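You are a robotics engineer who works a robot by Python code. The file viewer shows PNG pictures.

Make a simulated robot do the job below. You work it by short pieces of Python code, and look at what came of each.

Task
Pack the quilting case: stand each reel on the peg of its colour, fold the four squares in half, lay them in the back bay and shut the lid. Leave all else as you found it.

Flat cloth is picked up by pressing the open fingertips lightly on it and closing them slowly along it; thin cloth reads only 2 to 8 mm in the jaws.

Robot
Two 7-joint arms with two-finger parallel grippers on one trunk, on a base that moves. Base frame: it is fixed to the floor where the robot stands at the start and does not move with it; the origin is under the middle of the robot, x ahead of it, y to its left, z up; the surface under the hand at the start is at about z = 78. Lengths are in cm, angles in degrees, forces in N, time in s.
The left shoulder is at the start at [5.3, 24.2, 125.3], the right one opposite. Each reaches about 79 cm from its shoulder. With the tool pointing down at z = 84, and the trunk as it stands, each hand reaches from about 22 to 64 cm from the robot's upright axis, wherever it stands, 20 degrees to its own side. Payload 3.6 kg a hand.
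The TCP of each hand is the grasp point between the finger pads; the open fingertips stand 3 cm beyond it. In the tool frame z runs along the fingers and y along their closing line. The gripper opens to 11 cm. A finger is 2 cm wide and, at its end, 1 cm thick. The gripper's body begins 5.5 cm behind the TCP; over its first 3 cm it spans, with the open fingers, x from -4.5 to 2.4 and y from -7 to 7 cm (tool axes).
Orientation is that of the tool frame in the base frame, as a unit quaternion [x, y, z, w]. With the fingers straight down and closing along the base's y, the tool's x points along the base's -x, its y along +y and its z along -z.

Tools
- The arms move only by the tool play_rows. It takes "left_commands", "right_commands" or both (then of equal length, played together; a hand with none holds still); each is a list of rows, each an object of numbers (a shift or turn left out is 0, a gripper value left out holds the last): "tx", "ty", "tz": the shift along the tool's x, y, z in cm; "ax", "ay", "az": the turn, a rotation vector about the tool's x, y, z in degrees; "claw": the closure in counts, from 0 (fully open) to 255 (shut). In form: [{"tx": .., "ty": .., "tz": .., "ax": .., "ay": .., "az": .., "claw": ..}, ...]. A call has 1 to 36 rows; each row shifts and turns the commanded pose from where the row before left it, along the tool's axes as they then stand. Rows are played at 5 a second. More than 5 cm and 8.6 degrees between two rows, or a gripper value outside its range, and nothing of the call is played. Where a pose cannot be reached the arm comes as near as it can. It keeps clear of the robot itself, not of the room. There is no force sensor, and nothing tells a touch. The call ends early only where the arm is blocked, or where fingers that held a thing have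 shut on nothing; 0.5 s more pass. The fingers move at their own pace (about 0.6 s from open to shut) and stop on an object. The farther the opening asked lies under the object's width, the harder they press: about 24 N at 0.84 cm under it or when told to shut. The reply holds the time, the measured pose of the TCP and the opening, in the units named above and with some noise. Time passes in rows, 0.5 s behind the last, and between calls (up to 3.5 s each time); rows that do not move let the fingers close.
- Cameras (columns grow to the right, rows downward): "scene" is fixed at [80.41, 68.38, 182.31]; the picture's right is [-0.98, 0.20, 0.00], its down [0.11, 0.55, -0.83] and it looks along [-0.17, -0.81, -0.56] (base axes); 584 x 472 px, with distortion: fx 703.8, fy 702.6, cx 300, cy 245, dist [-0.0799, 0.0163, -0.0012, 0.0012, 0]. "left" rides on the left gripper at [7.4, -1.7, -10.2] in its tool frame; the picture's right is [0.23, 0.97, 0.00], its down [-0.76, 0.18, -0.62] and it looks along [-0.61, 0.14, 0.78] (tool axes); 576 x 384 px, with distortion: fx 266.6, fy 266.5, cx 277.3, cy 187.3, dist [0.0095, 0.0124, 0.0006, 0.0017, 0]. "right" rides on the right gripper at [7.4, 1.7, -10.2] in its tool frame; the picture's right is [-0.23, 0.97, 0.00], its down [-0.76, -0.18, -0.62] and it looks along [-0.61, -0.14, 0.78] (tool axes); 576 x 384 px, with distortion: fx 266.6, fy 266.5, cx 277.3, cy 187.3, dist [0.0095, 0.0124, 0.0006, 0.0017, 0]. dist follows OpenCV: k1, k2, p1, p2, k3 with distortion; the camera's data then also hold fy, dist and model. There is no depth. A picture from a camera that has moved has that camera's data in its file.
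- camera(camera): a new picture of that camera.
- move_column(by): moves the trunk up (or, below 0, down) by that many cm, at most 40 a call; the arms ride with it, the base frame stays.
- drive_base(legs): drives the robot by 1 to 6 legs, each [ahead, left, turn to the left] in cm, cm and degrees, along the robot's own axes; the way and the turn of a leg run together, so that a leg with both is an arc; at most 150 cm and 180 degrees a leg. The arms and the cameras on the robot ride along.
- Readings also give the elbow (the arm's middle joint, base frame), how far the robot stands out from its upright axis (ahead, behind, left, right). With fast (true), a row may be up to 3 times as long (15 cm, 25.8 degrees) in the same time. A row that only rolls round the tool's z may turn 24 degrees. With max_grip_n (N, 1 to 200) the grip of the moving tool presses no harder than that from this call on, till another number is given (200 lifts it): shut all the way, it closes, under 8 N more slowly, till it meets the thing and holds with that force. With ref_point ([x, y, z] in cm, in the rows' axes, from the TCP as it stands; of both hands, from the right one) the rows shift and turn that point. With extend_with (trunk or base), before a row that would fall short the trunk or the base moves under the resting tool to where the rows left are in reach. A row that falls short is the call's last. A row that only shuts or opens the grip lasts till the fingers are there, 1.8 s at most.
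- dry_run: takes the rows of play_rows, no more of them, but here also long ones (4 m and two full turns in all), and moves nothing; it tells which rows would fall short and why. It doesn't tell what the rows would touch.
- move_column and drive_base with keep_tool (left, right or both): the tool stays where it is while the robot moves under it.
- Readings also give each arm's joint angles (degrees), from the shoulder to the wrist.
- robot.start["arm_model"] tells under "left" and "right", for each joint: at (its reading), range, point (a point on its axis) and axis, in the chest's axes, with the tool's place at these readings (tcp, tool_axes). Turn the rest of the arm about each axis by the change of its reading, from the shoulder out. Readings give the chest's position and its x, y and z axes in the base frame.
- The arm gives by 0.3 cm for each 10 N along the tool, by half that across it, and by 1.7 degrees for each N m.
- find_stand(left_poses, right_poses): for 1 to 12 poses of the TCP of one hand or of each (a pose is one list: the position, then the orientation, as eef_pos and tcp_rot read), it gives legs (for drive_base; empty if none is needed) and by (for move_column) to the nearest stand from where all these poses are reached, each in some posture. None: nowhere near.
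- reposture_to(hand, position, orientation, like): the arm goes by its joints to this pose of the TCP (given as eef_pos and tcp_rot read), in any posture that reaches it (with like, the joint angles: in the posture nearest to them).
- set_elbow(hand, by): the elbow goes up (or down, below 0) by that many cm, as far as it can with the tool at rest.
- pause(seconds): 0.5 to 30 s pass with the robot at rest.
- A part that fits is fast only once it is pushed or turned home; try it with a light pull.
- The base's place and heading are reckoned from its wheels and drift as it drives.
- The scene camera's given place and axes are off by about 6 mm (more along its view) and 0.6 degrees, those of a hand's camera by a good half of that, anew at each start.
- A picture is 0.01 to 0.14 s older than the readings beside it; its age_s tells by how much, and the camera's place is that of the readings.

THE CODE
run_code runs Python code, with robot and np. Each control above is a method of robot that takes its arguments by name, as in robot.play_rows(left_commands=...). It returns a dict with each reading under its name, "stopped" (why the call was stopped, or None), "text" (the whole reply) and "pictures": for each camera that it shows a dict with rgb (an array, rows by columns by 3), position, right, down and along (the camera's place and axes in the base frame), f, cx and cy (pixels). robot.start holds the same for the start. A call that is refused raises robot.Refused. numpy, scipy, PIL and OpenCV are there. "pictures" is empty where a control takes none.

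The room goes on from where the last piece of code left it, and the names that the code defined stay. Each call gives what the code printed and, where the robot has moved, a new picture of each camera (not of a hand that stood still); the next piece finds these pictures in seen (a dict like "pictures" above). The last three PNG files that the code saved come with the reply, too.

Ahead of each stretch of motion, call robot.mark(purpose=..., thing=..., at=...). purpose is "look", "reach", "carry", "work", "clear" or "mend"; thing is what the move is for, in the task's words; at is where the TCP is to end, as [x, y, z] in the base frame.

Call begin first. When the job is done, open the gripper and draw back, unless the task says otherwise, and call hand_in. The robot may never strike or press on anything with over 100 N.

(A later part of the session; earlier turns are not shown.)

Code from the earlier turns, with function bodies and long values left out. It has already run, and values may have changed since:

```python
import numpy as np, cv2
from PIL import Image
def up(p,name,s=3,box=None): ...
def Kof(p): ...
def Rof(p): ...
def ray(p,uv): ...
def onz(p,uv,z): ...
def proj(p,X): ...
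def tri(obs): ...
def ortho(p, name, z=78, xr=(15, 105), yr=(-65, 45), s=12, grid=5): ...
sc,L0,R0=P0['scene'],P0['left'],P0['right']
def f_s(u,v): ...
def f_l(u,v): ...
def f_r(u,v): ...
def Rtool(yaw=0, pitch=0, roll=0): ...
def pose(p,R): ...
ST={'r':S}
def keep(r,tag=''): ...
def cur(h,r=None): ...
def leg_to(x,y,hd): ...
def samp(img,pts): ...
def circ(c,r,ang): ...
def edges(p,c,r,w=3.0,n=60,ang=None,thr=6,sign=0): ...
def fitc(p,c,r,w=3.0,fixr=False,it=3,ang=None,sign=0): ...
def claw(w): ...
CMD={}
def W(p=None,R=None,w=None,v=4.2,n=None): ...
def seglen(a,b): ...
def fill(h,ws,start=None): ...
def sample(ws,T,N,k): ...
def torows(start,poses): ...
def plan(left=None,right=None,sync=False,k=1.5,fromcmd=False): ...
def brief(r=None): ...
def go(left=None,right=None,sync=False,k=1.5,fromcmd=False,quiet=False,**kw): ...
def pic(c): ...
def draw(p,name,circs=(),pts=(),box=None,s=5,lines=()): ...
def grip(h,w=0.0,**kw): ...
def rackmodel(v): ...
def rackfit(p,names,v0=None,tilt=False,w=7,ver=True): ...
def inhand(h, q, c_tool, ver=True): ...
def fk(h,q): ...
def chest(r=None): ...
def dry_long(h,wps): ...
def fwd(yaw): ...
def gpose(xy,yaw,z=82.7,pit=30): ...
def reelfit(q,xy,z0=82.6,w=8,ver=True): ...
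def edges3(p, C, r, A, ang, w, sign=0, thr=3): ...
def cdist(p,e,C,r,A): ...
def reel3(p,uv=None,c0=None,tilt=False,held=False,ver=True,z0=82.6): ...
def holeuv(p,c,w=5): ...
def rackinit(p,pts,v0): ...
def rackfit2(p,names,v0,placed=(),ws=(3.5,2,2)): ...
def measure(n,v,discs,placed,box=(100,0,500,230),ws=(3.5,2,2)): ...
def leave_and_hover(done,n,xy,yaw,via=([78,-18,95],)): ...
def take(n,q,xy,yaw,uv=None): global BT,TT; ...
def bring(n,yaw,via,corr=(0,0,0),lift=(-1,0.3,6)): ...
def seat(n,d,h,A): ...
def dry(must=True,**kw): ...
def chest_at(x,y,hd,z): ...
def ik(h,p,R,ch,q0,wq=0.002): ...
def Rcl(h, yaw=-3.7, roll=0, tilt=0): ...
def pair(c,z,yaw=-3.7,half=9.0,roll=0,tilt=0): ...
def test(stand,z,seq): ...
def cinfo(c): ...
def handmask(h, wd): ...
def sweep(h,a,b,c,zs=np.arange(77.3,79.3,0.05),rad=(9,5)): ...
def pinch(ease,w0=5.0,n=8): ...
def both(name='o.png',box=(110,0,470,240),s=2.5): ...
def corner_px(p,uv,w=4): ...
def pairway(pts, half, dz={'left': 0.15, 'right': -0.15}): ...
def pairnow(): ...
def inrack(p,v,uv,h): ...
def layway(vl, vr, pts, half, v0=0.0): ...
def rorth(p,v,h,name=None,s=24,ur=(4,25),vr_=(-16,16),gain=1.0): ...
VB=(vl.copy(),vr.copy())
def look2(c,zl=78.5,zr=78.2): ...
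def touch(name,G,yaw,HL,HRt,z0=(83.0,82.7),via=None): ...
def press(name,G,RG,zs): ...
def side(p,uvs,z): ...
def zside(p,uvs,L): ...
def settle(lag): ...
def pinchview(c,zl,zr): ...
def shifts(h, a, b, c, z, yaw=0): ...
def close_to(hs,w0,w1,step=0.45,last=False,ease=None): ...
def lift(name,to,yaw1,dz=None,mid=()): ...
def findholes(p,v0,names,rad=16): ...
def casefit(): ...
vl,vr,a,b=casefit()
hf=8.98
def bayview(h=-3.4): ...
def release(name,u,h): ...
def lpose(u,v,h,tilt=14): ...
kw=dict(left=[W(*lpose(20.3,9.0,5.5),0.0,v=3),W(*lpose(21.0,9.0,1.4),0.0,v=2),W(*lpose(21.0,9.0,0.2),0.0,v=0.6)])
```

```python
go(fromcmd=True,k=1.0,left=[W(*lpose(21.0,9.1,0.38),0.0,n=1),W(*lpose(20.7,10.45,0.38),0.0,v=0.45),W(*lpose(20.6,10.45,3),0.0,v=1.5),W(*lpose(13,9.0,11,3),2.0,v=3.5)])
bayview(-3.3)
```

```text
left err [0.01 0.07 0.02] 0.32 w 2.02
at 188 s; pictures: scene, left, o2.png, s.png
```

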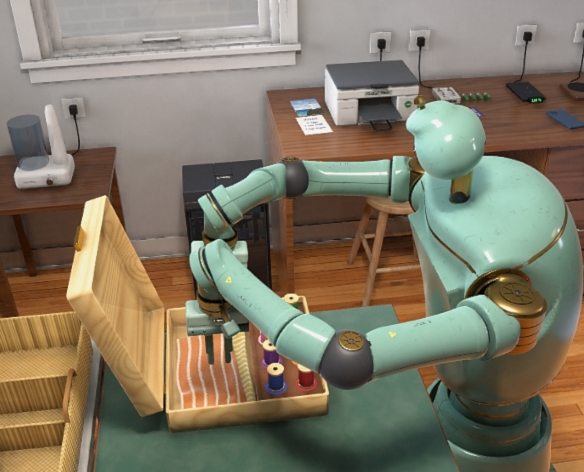

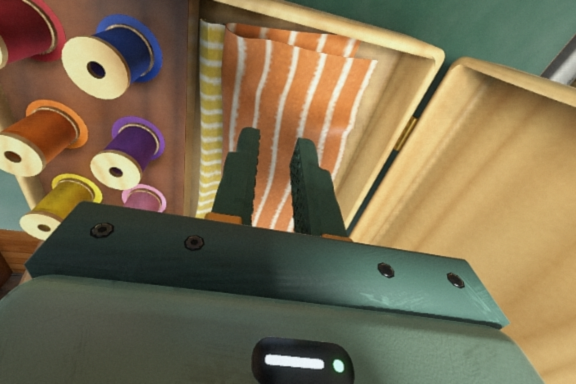

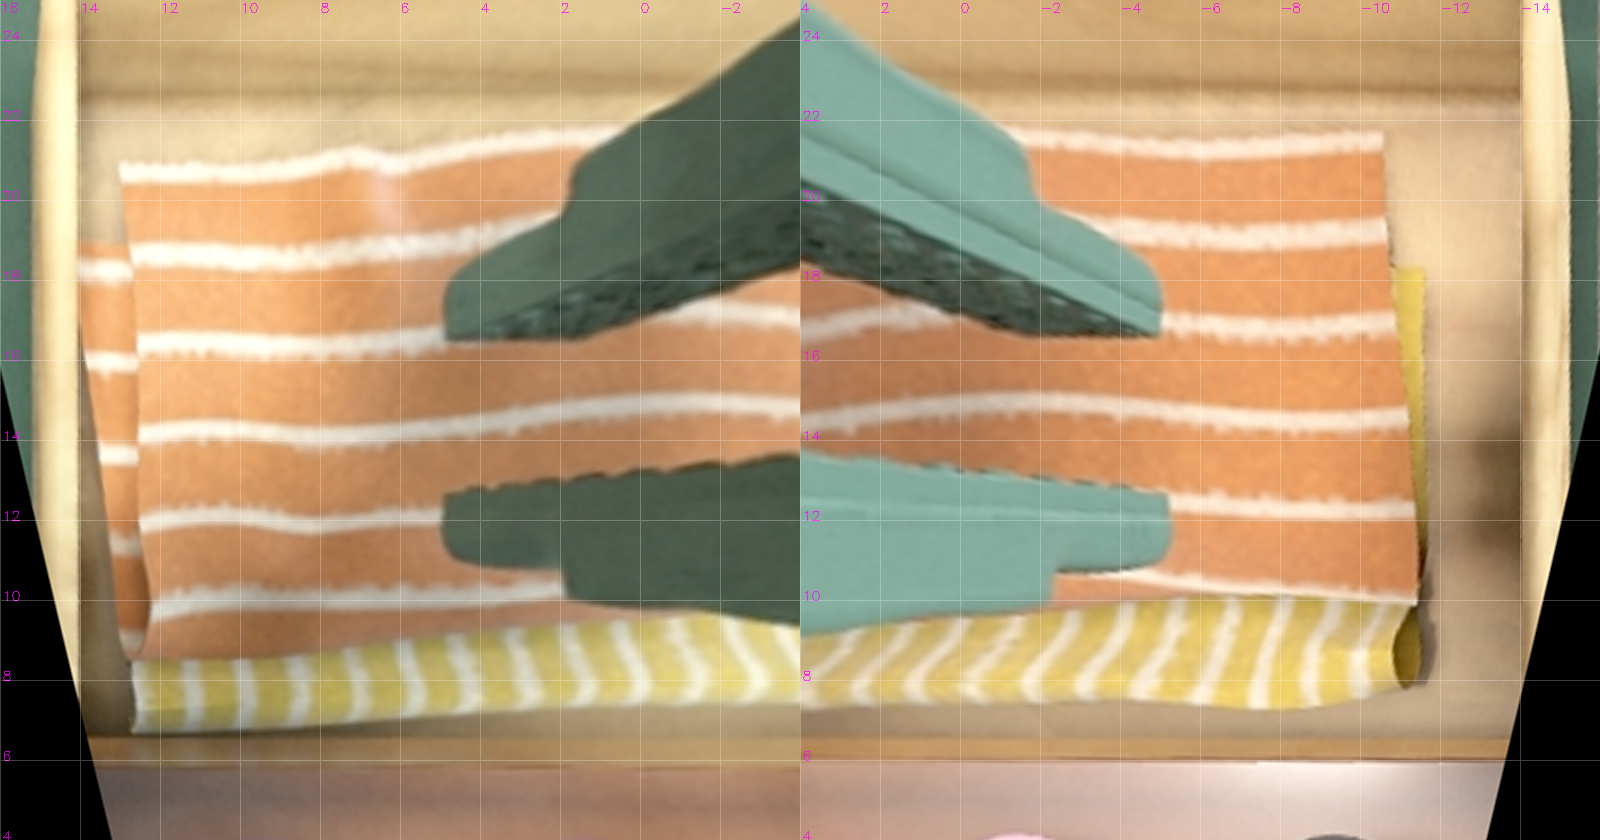

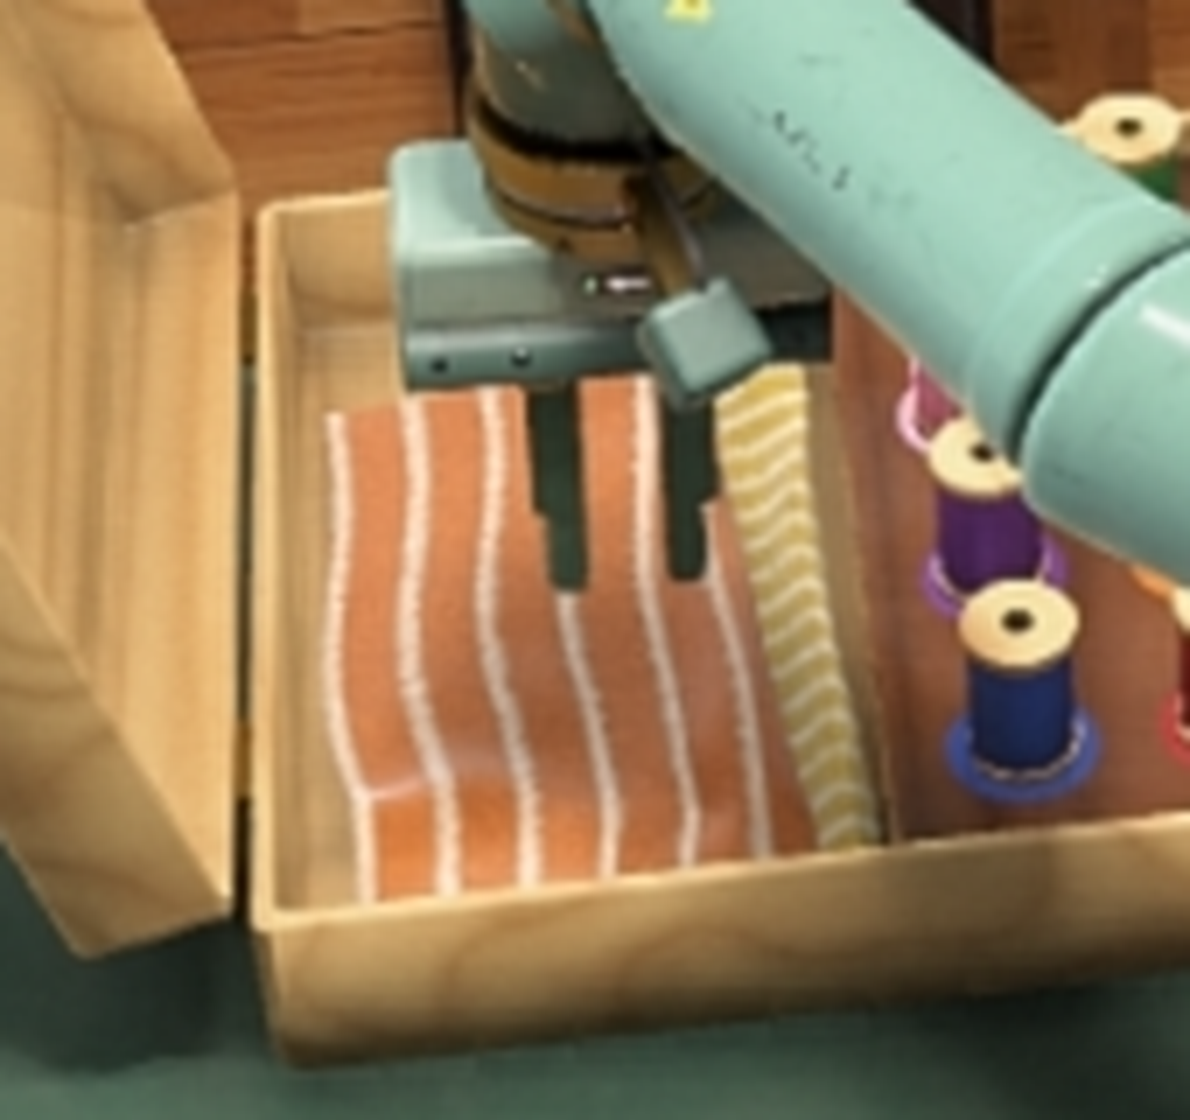

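```python
pr=pair((82.3,19.0),81.3,-6.3); pr2=pair((82,19.0),100,-4,tilt=6)
print(robot.find_stand(left_poses=[pose(*pr['left']),pose(*pr2['left'])],right_poses=[pose(*pr['right']),pose(*pr2['right'])])['text'])
pr3=pair((92,22),83,-3.5,22,0,0)
print(robot.find_stand(left_poses=[pose([97,44,83],Rtool(0,45))],right_poses=[pose([94,0,83],Rtool(0,45))])['text'])
test((16.8,19,-3.7),105.5,[('blue',pr),('up',pr2)])
test((15.5,19,-3.7),105.5,[('blue',pr),('pink',pair((53.5,21),81.3,-2.6))])
print(ST['r']['robot x, y, heading'],ST['r']['stands out'])
```

```text
legs: [[45.0, 105.0, 0.0], [0.0, 0.0, -60.0]]
by: 0.0
legs: [[30.0, 105.0, 0.0]]
by: 0.0
stand (16.8, 19, -3.7) 105.5
   blue l err 0.00 [ 102.   17.  -91.   59.  120. -104.  -18.] margin 40.0 j 2 elb [ 61.  47. 103.]
   blue r err 0.00 [ 103.    5.  -92.   52.  120. -103.   -8.] margin 28.0 j 2 elb [ 58.  -8. 103.]
   up l err 0.00 [ 123.   19.  -92.   64.  138. -118.   -5.] margin 26.0 j 5 elb [ 60.  48. 113.]
   up r err 0.00 [ 122.    5.  -89.   53.  137. -119.   -1.] margin 27.0 j 5 elb [ 57.  -8. 113.]
stand (15.5, 19, -3.7) 105.5
   blue l err 0.00 [ 102.   14.  -90.   53.  120. -104.  -21.] margin 37.0 j 2 elb [ 60.  45. 102.]
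   blue r err 0.00 [ 102.    2.  -91.   44.  120. -104.  -12.] margin 25.0 j 2 elb [ 57.  -6. 102.]
   pink l err 0.00 [ 108.   40. -102.  136.  113.  -98.   37.] margin 8.0 j 4 elb [ 56.  59. 105.]
   pink r err 0.00 [ 109.   21. -102.  125.  114.  -95.   42.] margin 19.0 j 4 elb [ 55. -16. 106.]
[13.37, -38.36, -3.4] [68.0, 31.0, 39.0, 38.0]
at 188 s; pictures: scene
```

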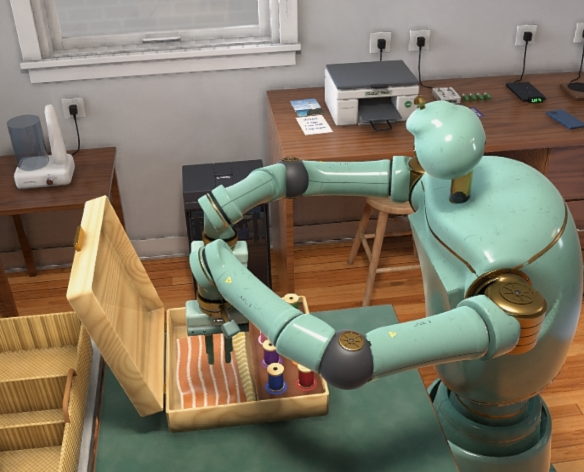

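```python
for x,y in((78,22),(80,22),(81,22),(82.3,22),(82.3,19),(80,15),(80,30)):
    pr=pair((x,y),81.3,-6.3)
    print(x,y,robot.find_stand(left_poses=[pose(*pr['left'])],right_poses=[pose(*pr['right'])])['text'].replace('\n',' '))
print('leg',onz(L0,(348,48),0))
```

```text
78 22 legs: [[0.0, 60.0, 0.0]] by: 0.0
80 22 legs: [[30.0, 105.0, 0.0], [0.0, 0.0, -30.0]] by: 0.0
81 22 legs: [[30.0, 105.0, 0.0], [0.0, 0.0, -30.0]] by: 0.0
82.3 22 legs: [[30.0, 105.0, 0.0], [0.0, 0.0, -30.0]] by: 0.0
82.3 19 legs: [[30.0, 105.0, 0.0], [0.0, 0.0, -30.0]] by: -10.0
80 15 legs: [[0.0, 52.5, 0.0]] by: 0.0
80 30 legs: [[7.5, 97.5, 0.0], [0.0, 0.0, -15.0]] by: -10.0
leg [45.52418652 31.50363183  0.        ]
at 188 s; pictures: scene
```

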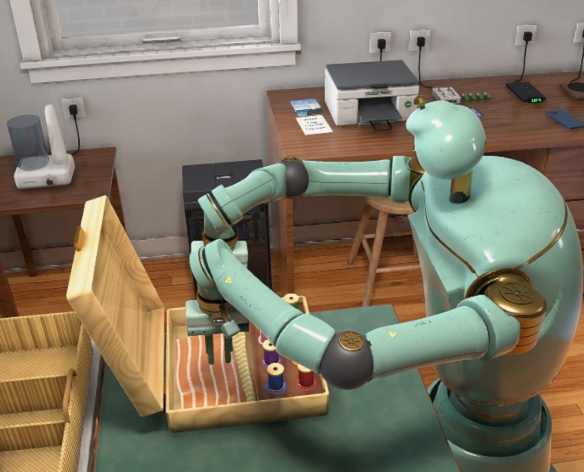

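```python
robot.mark(purpose='reach',thing='blue square',at=[79,18,93])
lg=leg_to(16.8,20.0,-4.2); print(lg)
r=keep(robot.drive_base(legs=[lg])); brief(); print(pairnow())
HL,HRt=look2((82.3,19),78.6,78.0)
```

```text
[-0.45, 58.46, -0.8]
left [79.7, 26.78, 93.28] [0.732, 0.681, 0.017, 0.017] w 2.02 q [111.1, 19.9, -82.6, 74.7, 130.7, -121.3, 6.3] elb [61.61, 49.71, 107.49]
right [77.59, 8.88, 92.83] [-0.681, 0.731, -0.033, 0.032] w 2.0 q [105.4, 16.5, -74.4, 77.4, 125.7, -127.2, 14.2] elb [57.8, -12.6, 104.89]
t 191.4 base [17.11, 20.75, -4.2] chest [27.41, 19.93, 105.41] [-16.8, 59.6]
(array([78.645, 17.83 , 93.055]), np.float64(-6.72283662785641), np.float64(9.01196565683647))
at 191 s; pictures: scene, right, left, o.png
```

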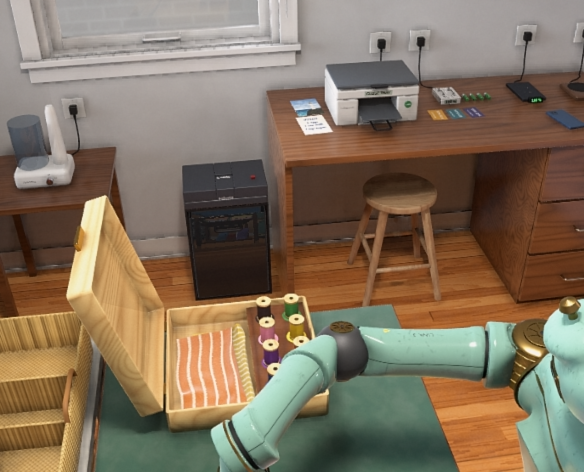

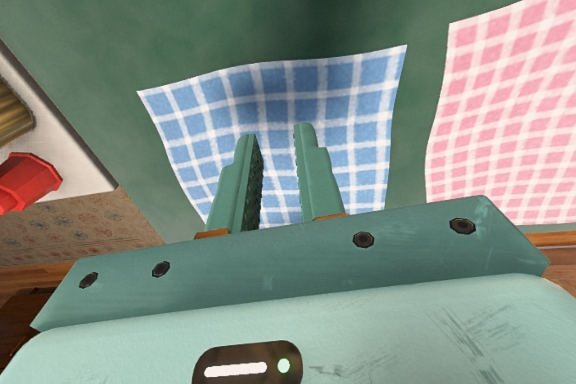

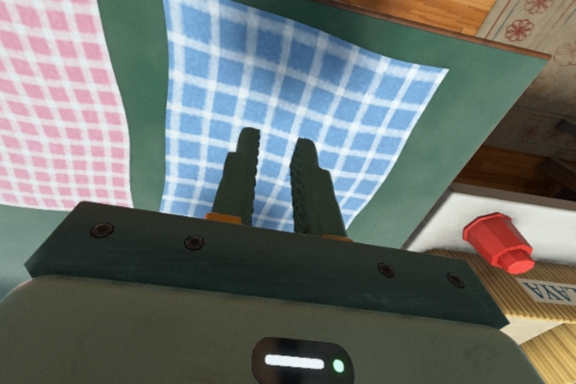

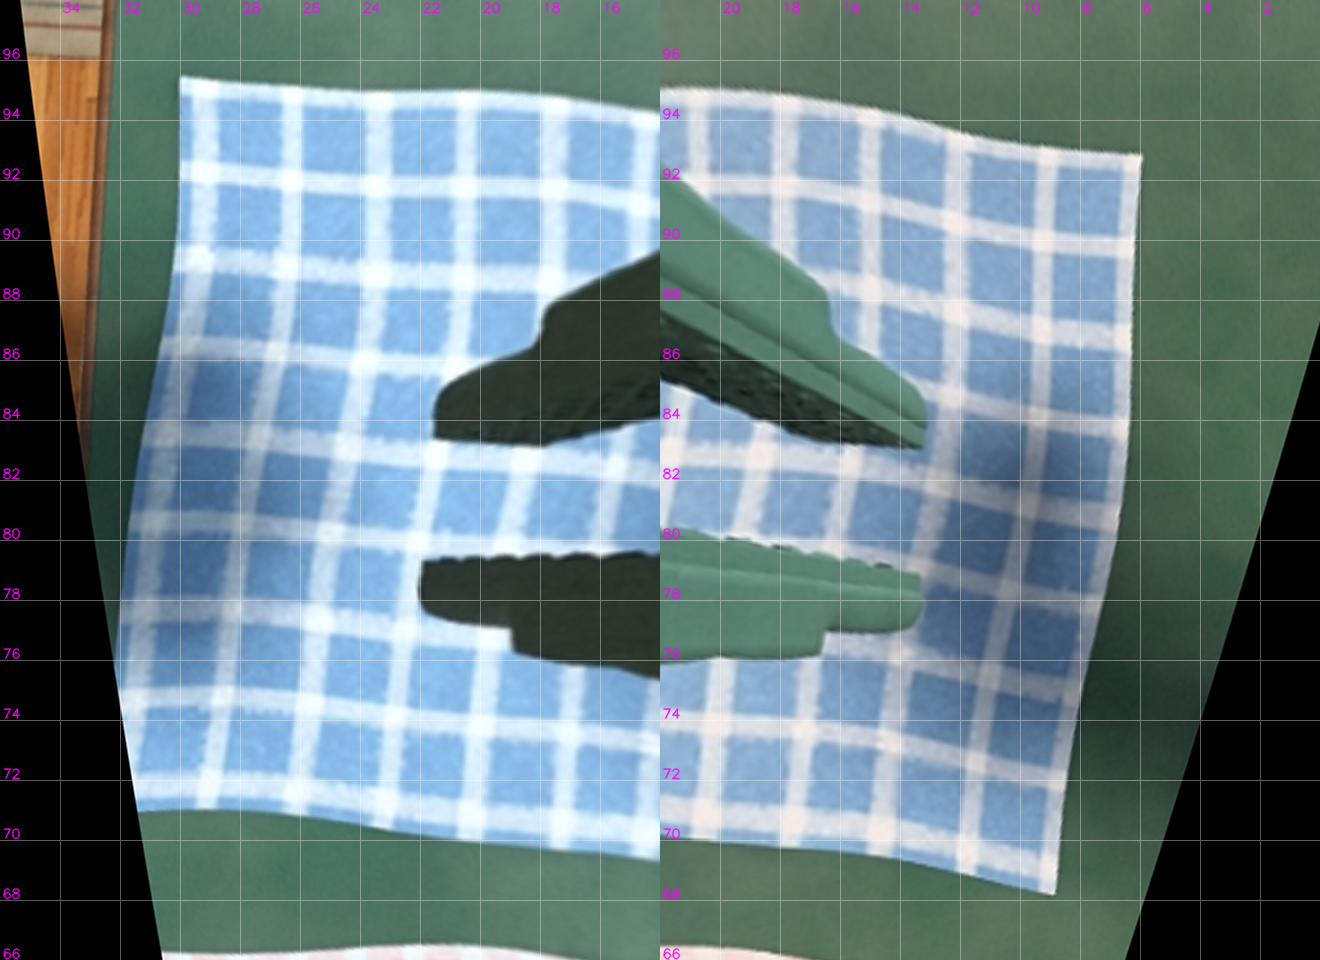

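```python
def land(name,G,RG,zc,pr=0.35):
    c=(G['left']+G['right'])/2
    robot.mark(purpose='reach',thing=name+' square',at=[c[0],c[1],81.2])
    kw={h:[W(np.r_[G[h],zc[h]+5],RG[h],5.0,v=3.5),W(np.r_[G[h],zc[h]+1.0],RG[h],5.0,v=2.2),W(np.r_[G[h],zc[h]-pr],RG[h],5.0,v=0.7)] for h in G}
    dry(sync=True,**kw); go(sync=True,**kw)
    return {h:cur(h)[0][2]-CMD[h][0][2] for h in G}
G={'left':np.array([83.05,28.0]),'right':np.array([81.0,10.15])}
RG={'left':Rcl('left',-6.5,0,0.5),'right':Rcl('right',-6.5,0,-0.1)}
lag=land('blue',G,RG,{'left':81.75,'right':80.9}); print(lag)
lag=settle(lag); brief()
A0={h:pic(h) for h in G}
pinchview(pairnow()[0],cur('left')[0][2]-3.16,cur('right')[0][2]-2.9)
```

```text
8 rows: every row is in reach
left err [-0.02  0.    0.35] 0.41 w 5.0
right err [-0.01  0.    0.31] 0.2 w 4.99
{'left': np.float64(0.3500000000000085), 'right': np.float64(0.30999999999998806)}
left [83.03, 28.0, 81.75] [0.746, 0.666, 0.006, 0.005] w 5.0 q [97.3, 16.3, -80.1, 62.1, 114.2, -111.6, -11.4] elb [61.7, 47.78, 100.31]
right [80.99, 10.15, 80.86] [-0.666, 0.746, -0.001, -0.001] w 4.99 q [93.4, 6.8, -73.4, 56.4, 109.4, -116.5, -1.7] elb [58.01, -7.39, 98.49]
t 193.2 base [17.1, 20.72, -4.2] chest [27.26, 19.94, 105.47] [-16.8, 59.6]
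at 193 s; pictures: scene, right, left, o.png
```

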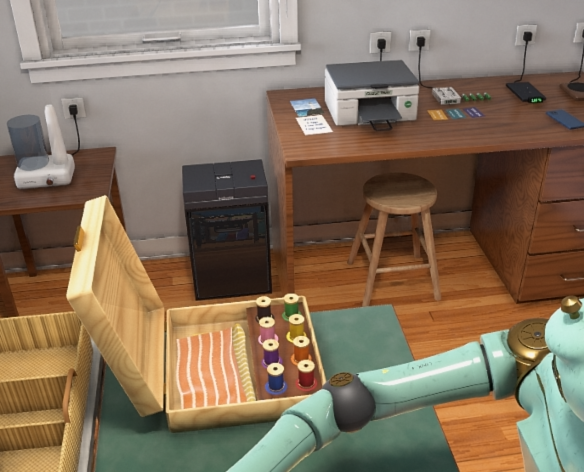

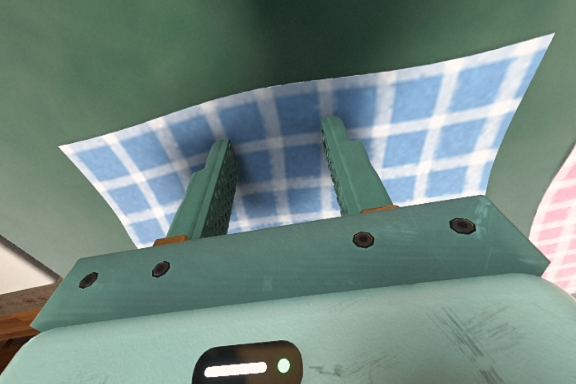

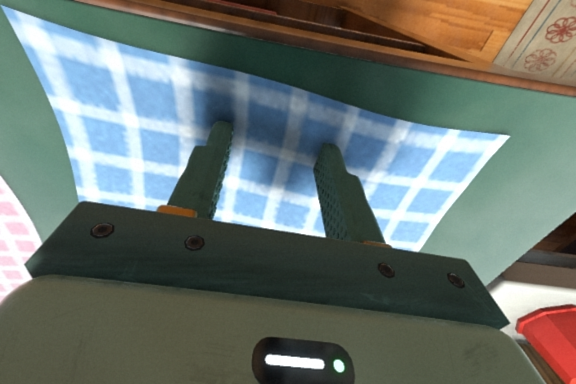

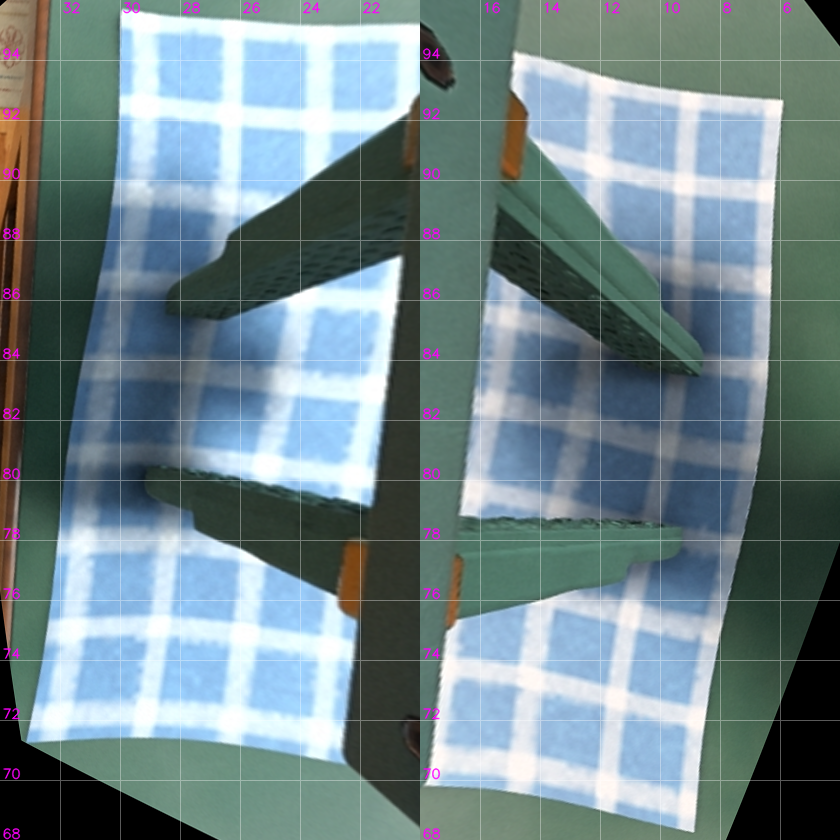

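```python
def shifts(h,a,b,c,z):
    out=[]
    for s in(-1,1):
        x0,x1=sorted((c[0]+s*6,c[0]+s*13.6)); y0,y1=(c[1]-2.0,c[1]+1.5) if h=='left' else (c[1]-1.5,c[1]+2.0)
        A=ortho(a,None,z,(x0,x1),(y0,y1),s=20,grid=0).astype(np.float32); B=ortho(b,None,z,(x0,x1),(y0,y1),s=20,grid=0).astype(np.float32)
        f=lambda I:((I[...,0]+I[...,2])/2>0.94*I[...,1]).astype(float)
        out.append(round(float(np.median(f(A).sum(0)-f(B).sum(0))/20),2))
    return out
def staged(name,G):
    robot.mark(purpose='work',thing=name+' square',at=list(pairnow()[0]))
    zz={'left':cur('left')[0][2]-3.16,'right':cur('right')[0][2]-2.9}
    close_to(list(G),5.0,3.65)
    s={h:shifts(h,A0[h],pic(h),G[h],zz[h]) for h in G}; print(s)
    pinchview(pairnow()[0],zz['left'],zz['right'])
    if all(min(v)>0.35 for v in s.values()):
        close_to(list(G),3.65,1.4,last=True)
        s={h:shifts(h,A0[h],pic(h),G[h],zz[h]) for h in G}; print(s)
        pinchview(pairnow()[0],zz['left'],zz['right'])
staged('blue',G)
```

```text
{'left': 3.62, 'right': 3.65}
{'left': [0.7, 0.6], 'right': [0.6, 0.6]}
{'left': 0.49, 'right': 0.63}
{'left': [2.35, 2.1], 'right': [1.85, 2.0]}
at 201 s; pictures: scene, right, left, o.png
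```

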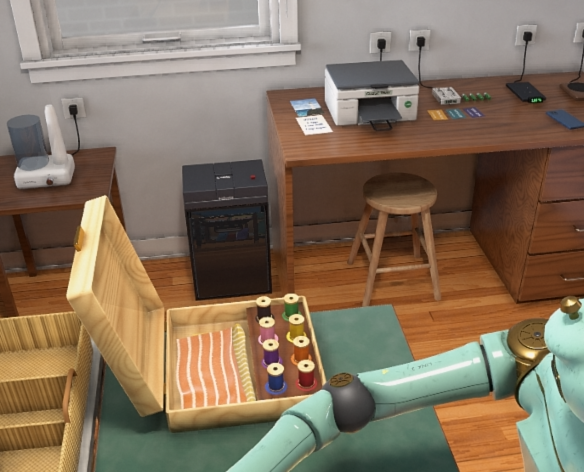

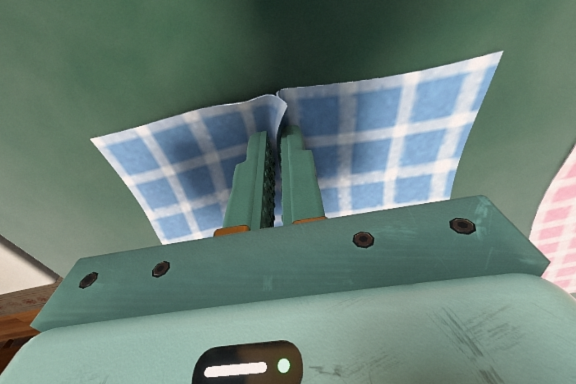

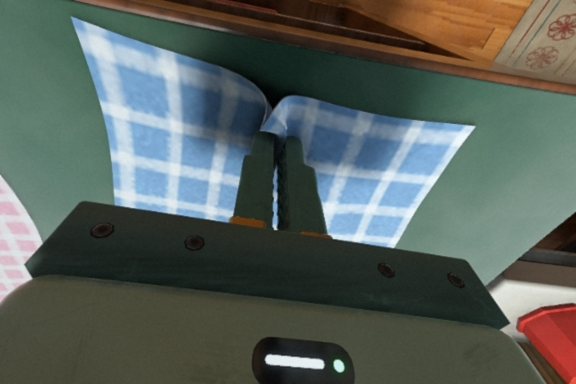

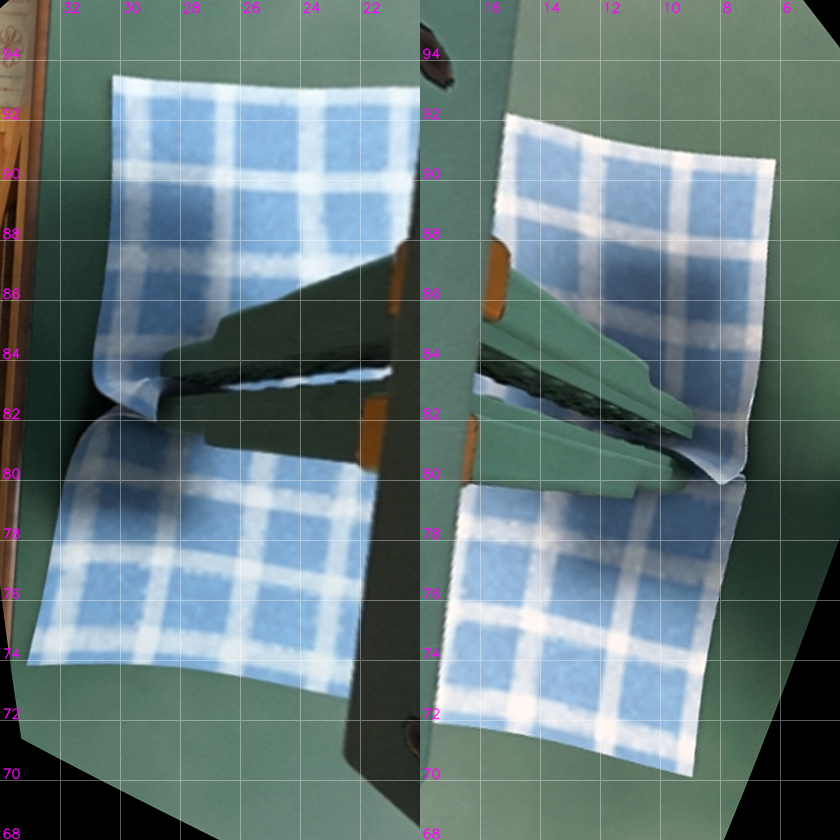

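```python
lift('blue',(83.3,18.4),-4.2)
a,b=both('o2.png')
assert ST['r']['left_gripper_width']>0.12 and ST['r']['right_gripper_width']>0.12
```

```text
10 rows: every row is in reach
left err [ 0.02 -0.01 -0.44] 0.4 w 0.2
right err [-0.   -0.06 -0.36] 0.39 w 0.2
left [83.98, 27.31, 100.08] [0.732, 0.679, 0.035, 0.035] w 0.2 q [117.2, 13.4, -79.4, 57.0, 133.0, -128.1, -0.8] elb [61.6, 46.19, 110.91]
right [82.64, 9.42, 99.72] [-0.68, 0.732, -0.035, 0.036] w 0.2 q [113.5, 5.3, -70.8, 51.6, 127.8, -133.3, 4.3] elb [58.51, -6.7, 109.4]
t 204.8 base [17.1, 20.72, -4.2] chest [27.4, 19.93, 105.42] [-16.8, 59.6]
at 205 s; pictures: scene, right, left, o2.png
```

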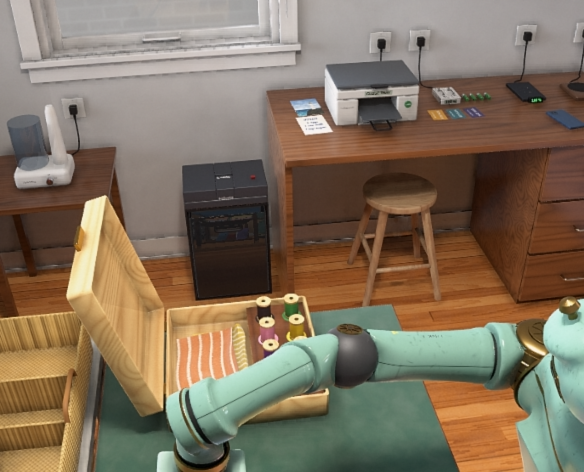

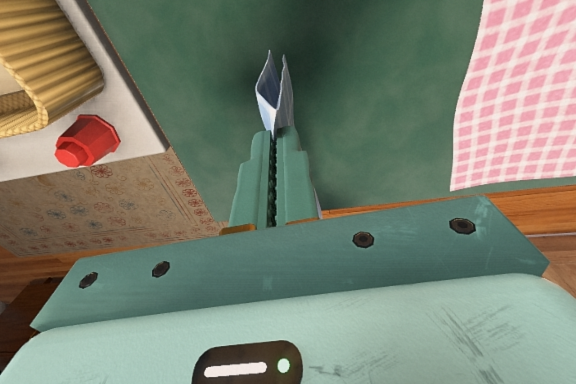

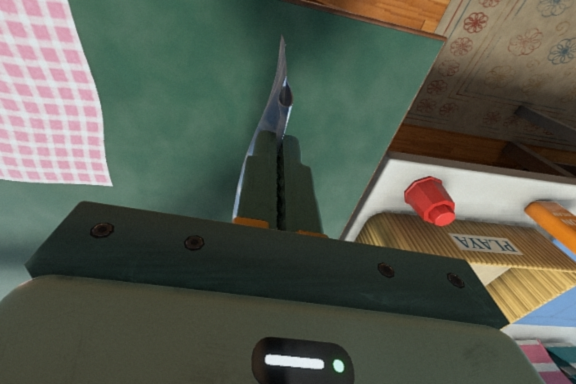

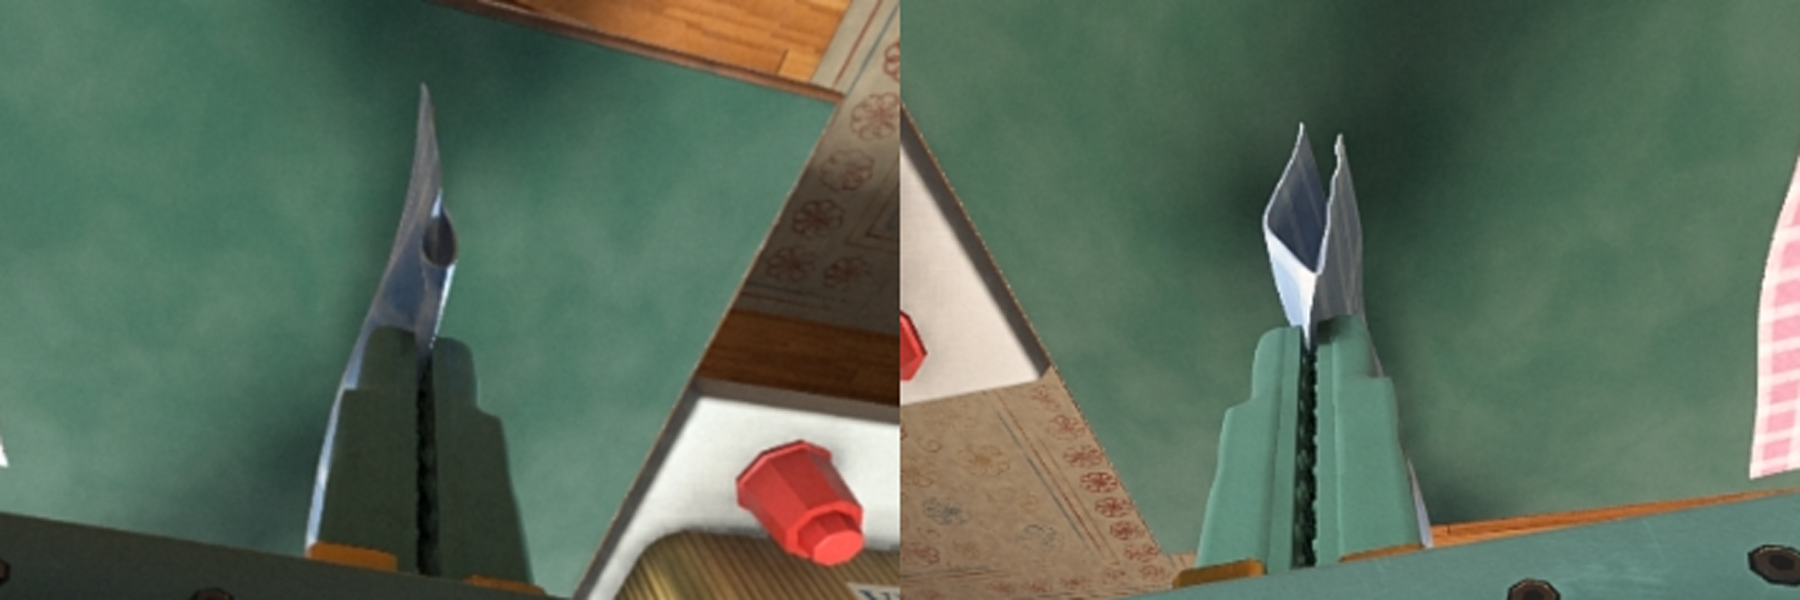

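```python
robot.mark(purpose='carry',thing='blue square',at=[79.8,-40,100])
lg=leg_to(13.6,-38.0,-3.5); print(lg)
r=keep(robot.drive_base(legs=[lg])); brief(); c,yw,hf=pairnow(); print(c,yw,hf)
vl,vr,a,b=casefit()
assert np.linalg.norm(vl[:2]-vr[:2])<0.6 and abs(vl[2]-83.25)<0.35 and abs(vr[2]-82.9)<0.35
vl[4:]=VB[0][4:]; vl[3]=vr[3]-np.radians(0.55)
up(pic('scene'),'s1.png',7,(130,280,300,440))
kw=layway(vl,vr,[(18.5,14.2,12,2),(21.6,12.6,15,1.5),(21.6,12.2,15,0.4),(20.7,11.2,15,0.9),(16.4,7.4,16,1.4),(12.2,4.0,17,1.3)],hf,0.2)
dry(sync=True,**kw)
robot.mark(purpose='carry',thing='blue square',at=list((kw['left'][-1]['p']+kw['right'][-1]['p'])/2))
go(sync=True,k=1.0,**kw)
bayview(-3.0)
```

```text
[0.45, -58.82, 0.7]
left [80.34, -30.19, 100.11] [0.726, 0.686, 0.034, 0.035] w 0.2 q [117.2, 13.3, -79.3, 56.6, 133.0, -128.2, -1.0] elb [57.51, -11.8, 110.9]
right [79.2, -48.06, 99.72] [-0.686, 0.726, -0.035, 0.035] w 0.2 q [113.5, 5.2, -70.9, 51.6, 127.8, -133.3, 4.3] elb [55.38, -64.69, 109.4]
t 208.8 base [13.39, -38.0, -3.0] chest [23.84, -38.64, 105.4] [-16.8, 59.6]
[ 79.77  -39.125  99.915] -3.6501845341279875 8.953162848960137
left ['blue', 'purple']
init [ 62.86 -39.42  83.32] [-2.33 -0.    0.  ] 0.0
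rack [ 62.69 -39.41  83.22] [-3.54  0.18 -0.4 ] inl 156 / 169 rms 0.22
right ['orange', 'yellow', 'purple', 'pink']
init [ 62.84 -39.51  83.02] [-2.71 -0.03  0.24] 0.8
rack [ 62.79 -39.5   82.92] [-2.86 -0.21  0.61] inl 279 / 310 rms 0.28
17 rows: every row is in reach
left err [ 0.04 -0.07  0.01] 0.15 w 0.2
right err [ 0.05 -0.1   0.09] 0.29 w 0.2
at 214 s; pictures: scene, right, left, s1.png, o2.png, s.png
```

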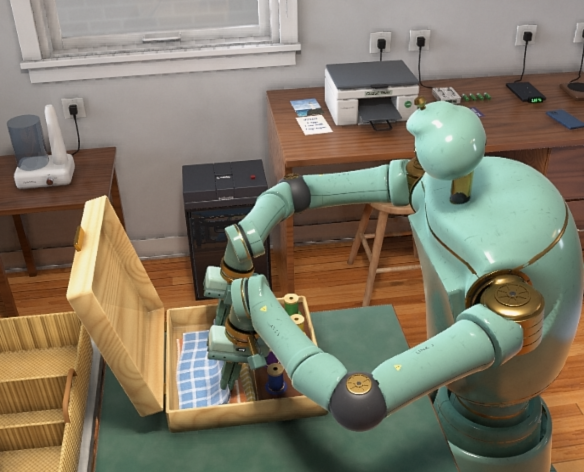

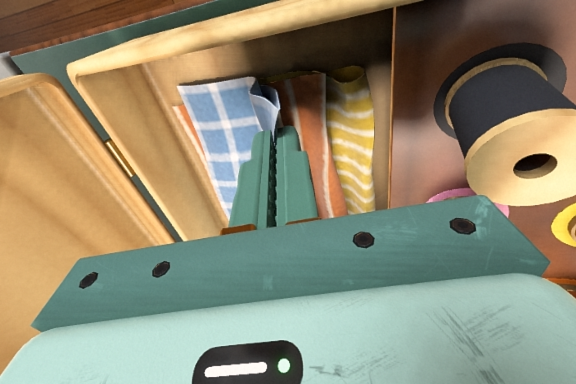

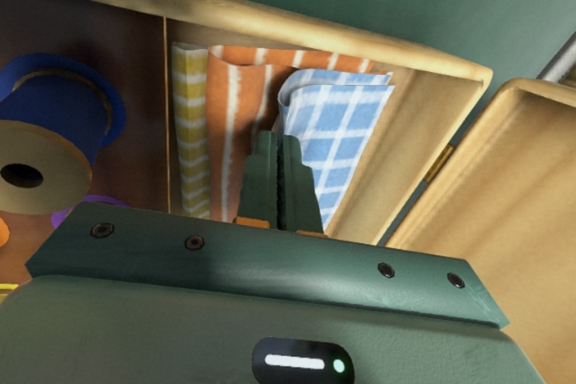

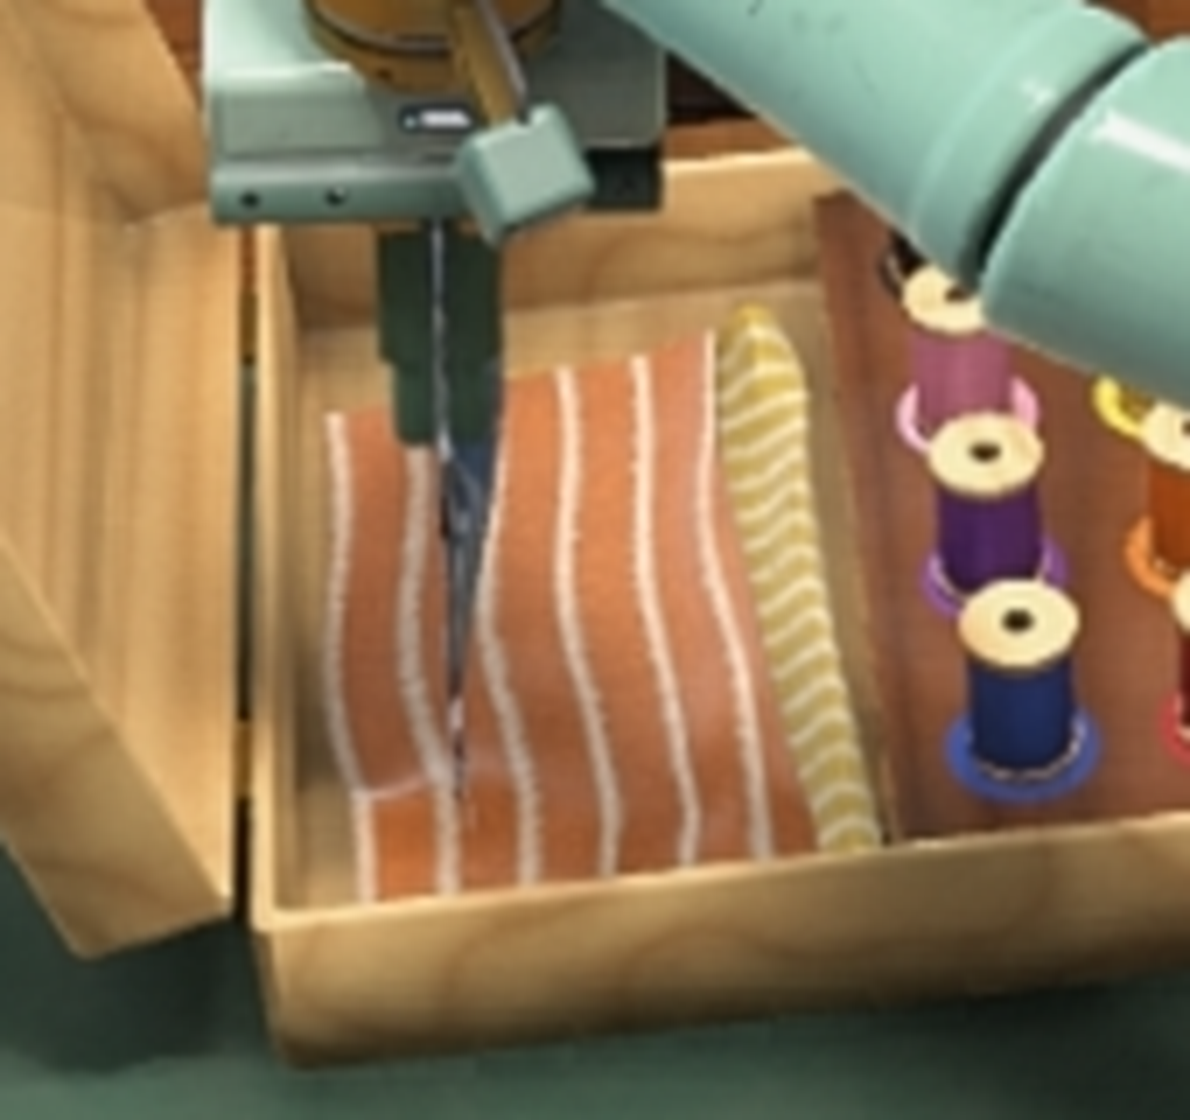

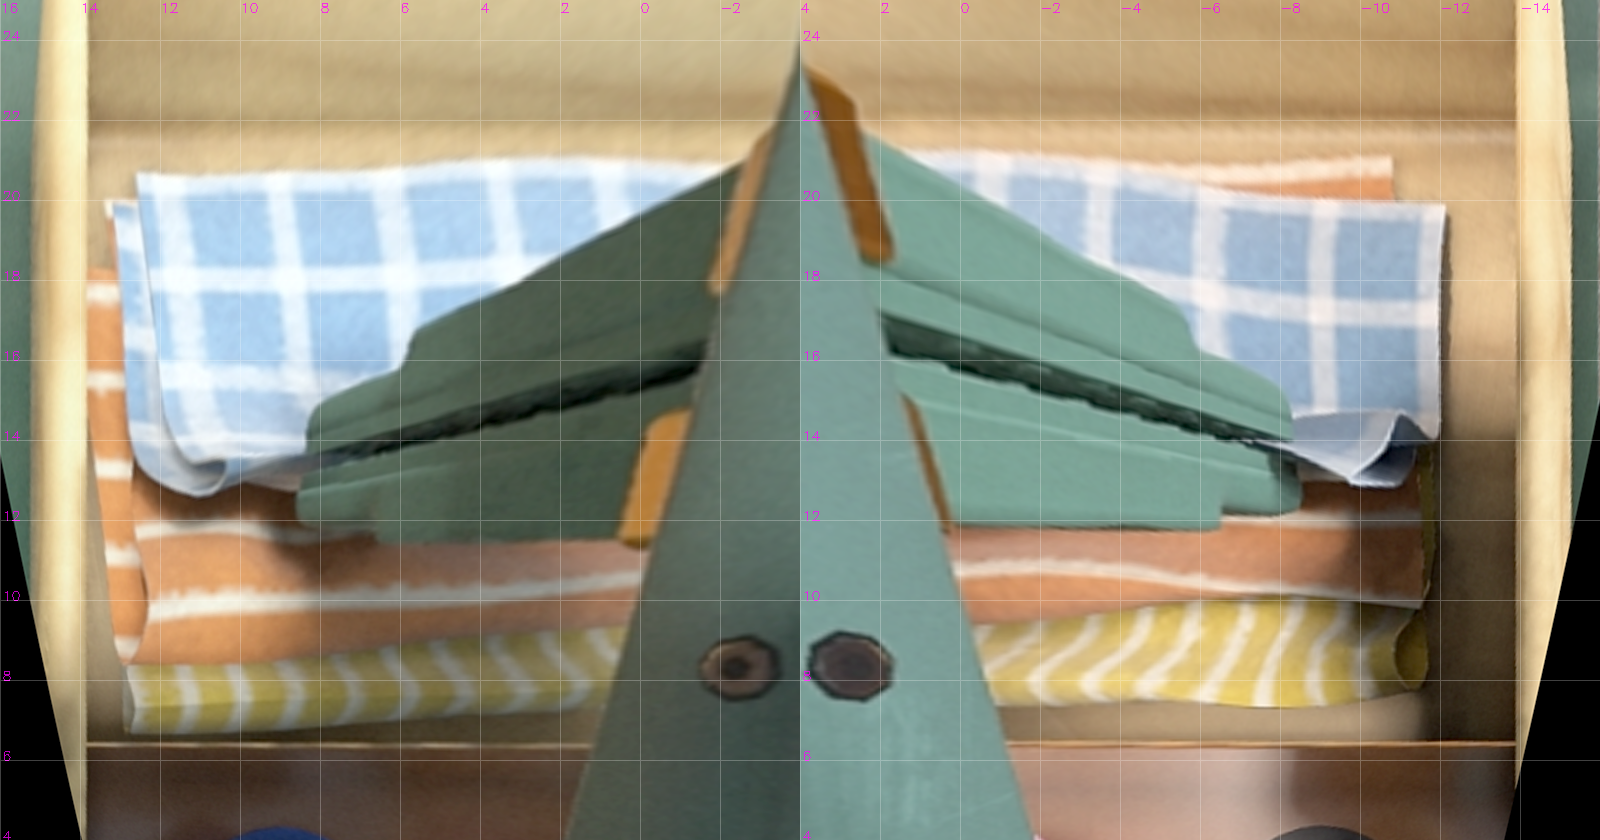

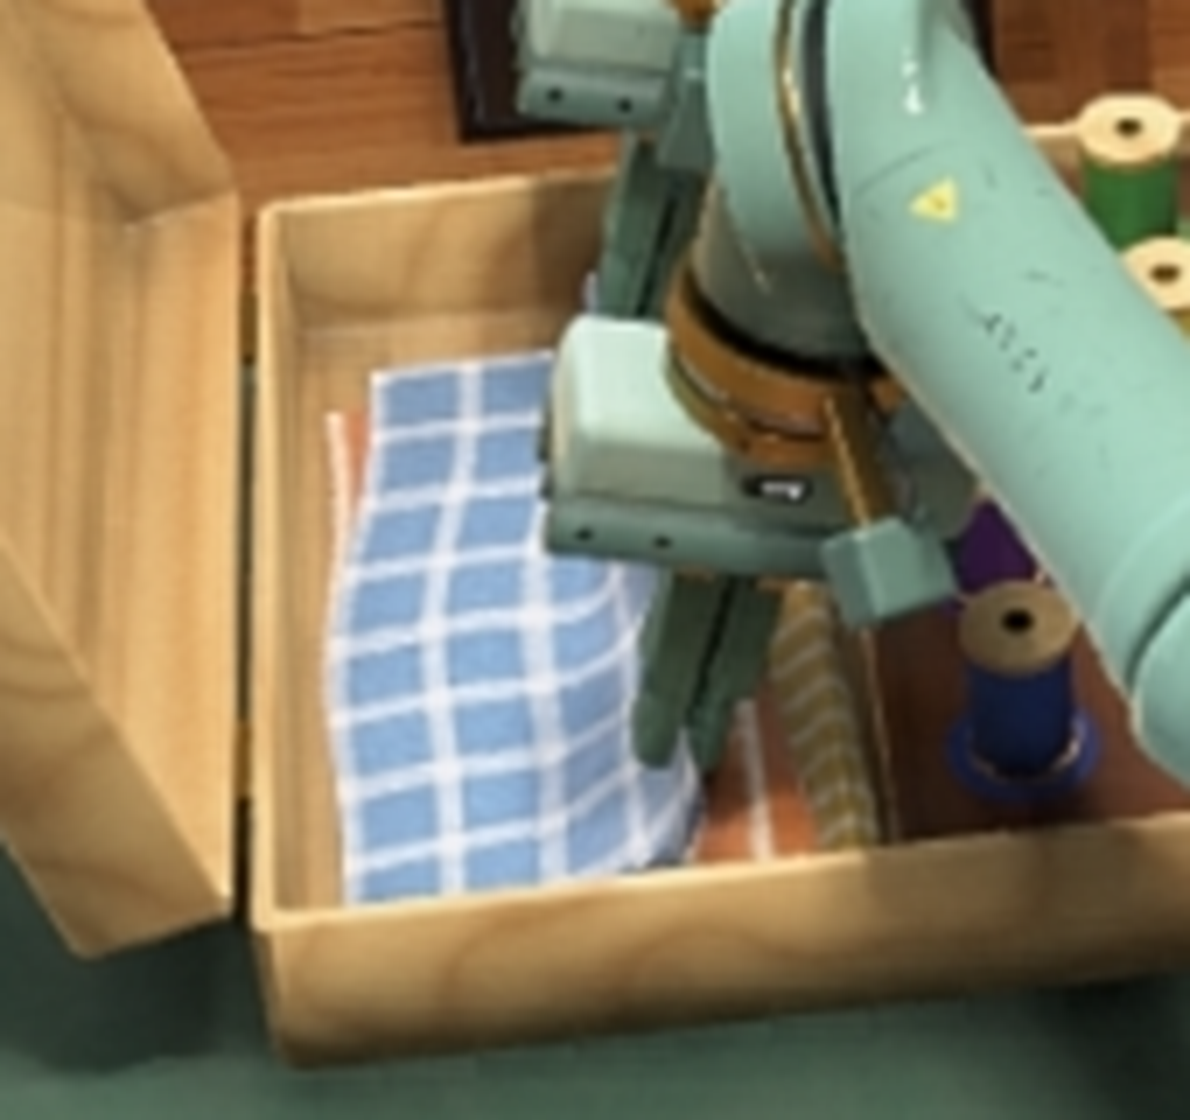

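```python
release('blue',12.2,4.0)
bayview(-2.9)
```

```text
left opening 2.0 [74.51, -31.09, 86.16]
right opening 2.0 [73.63, -48.87, 85.78]
left err [ 0.03 -0.01  0.03] 0.25 w 2.0
right err [0.02 0.03 0.05] 0.32 w 2.0
at 216 s; pictures: scene, right, left, o2.png, s.png
```

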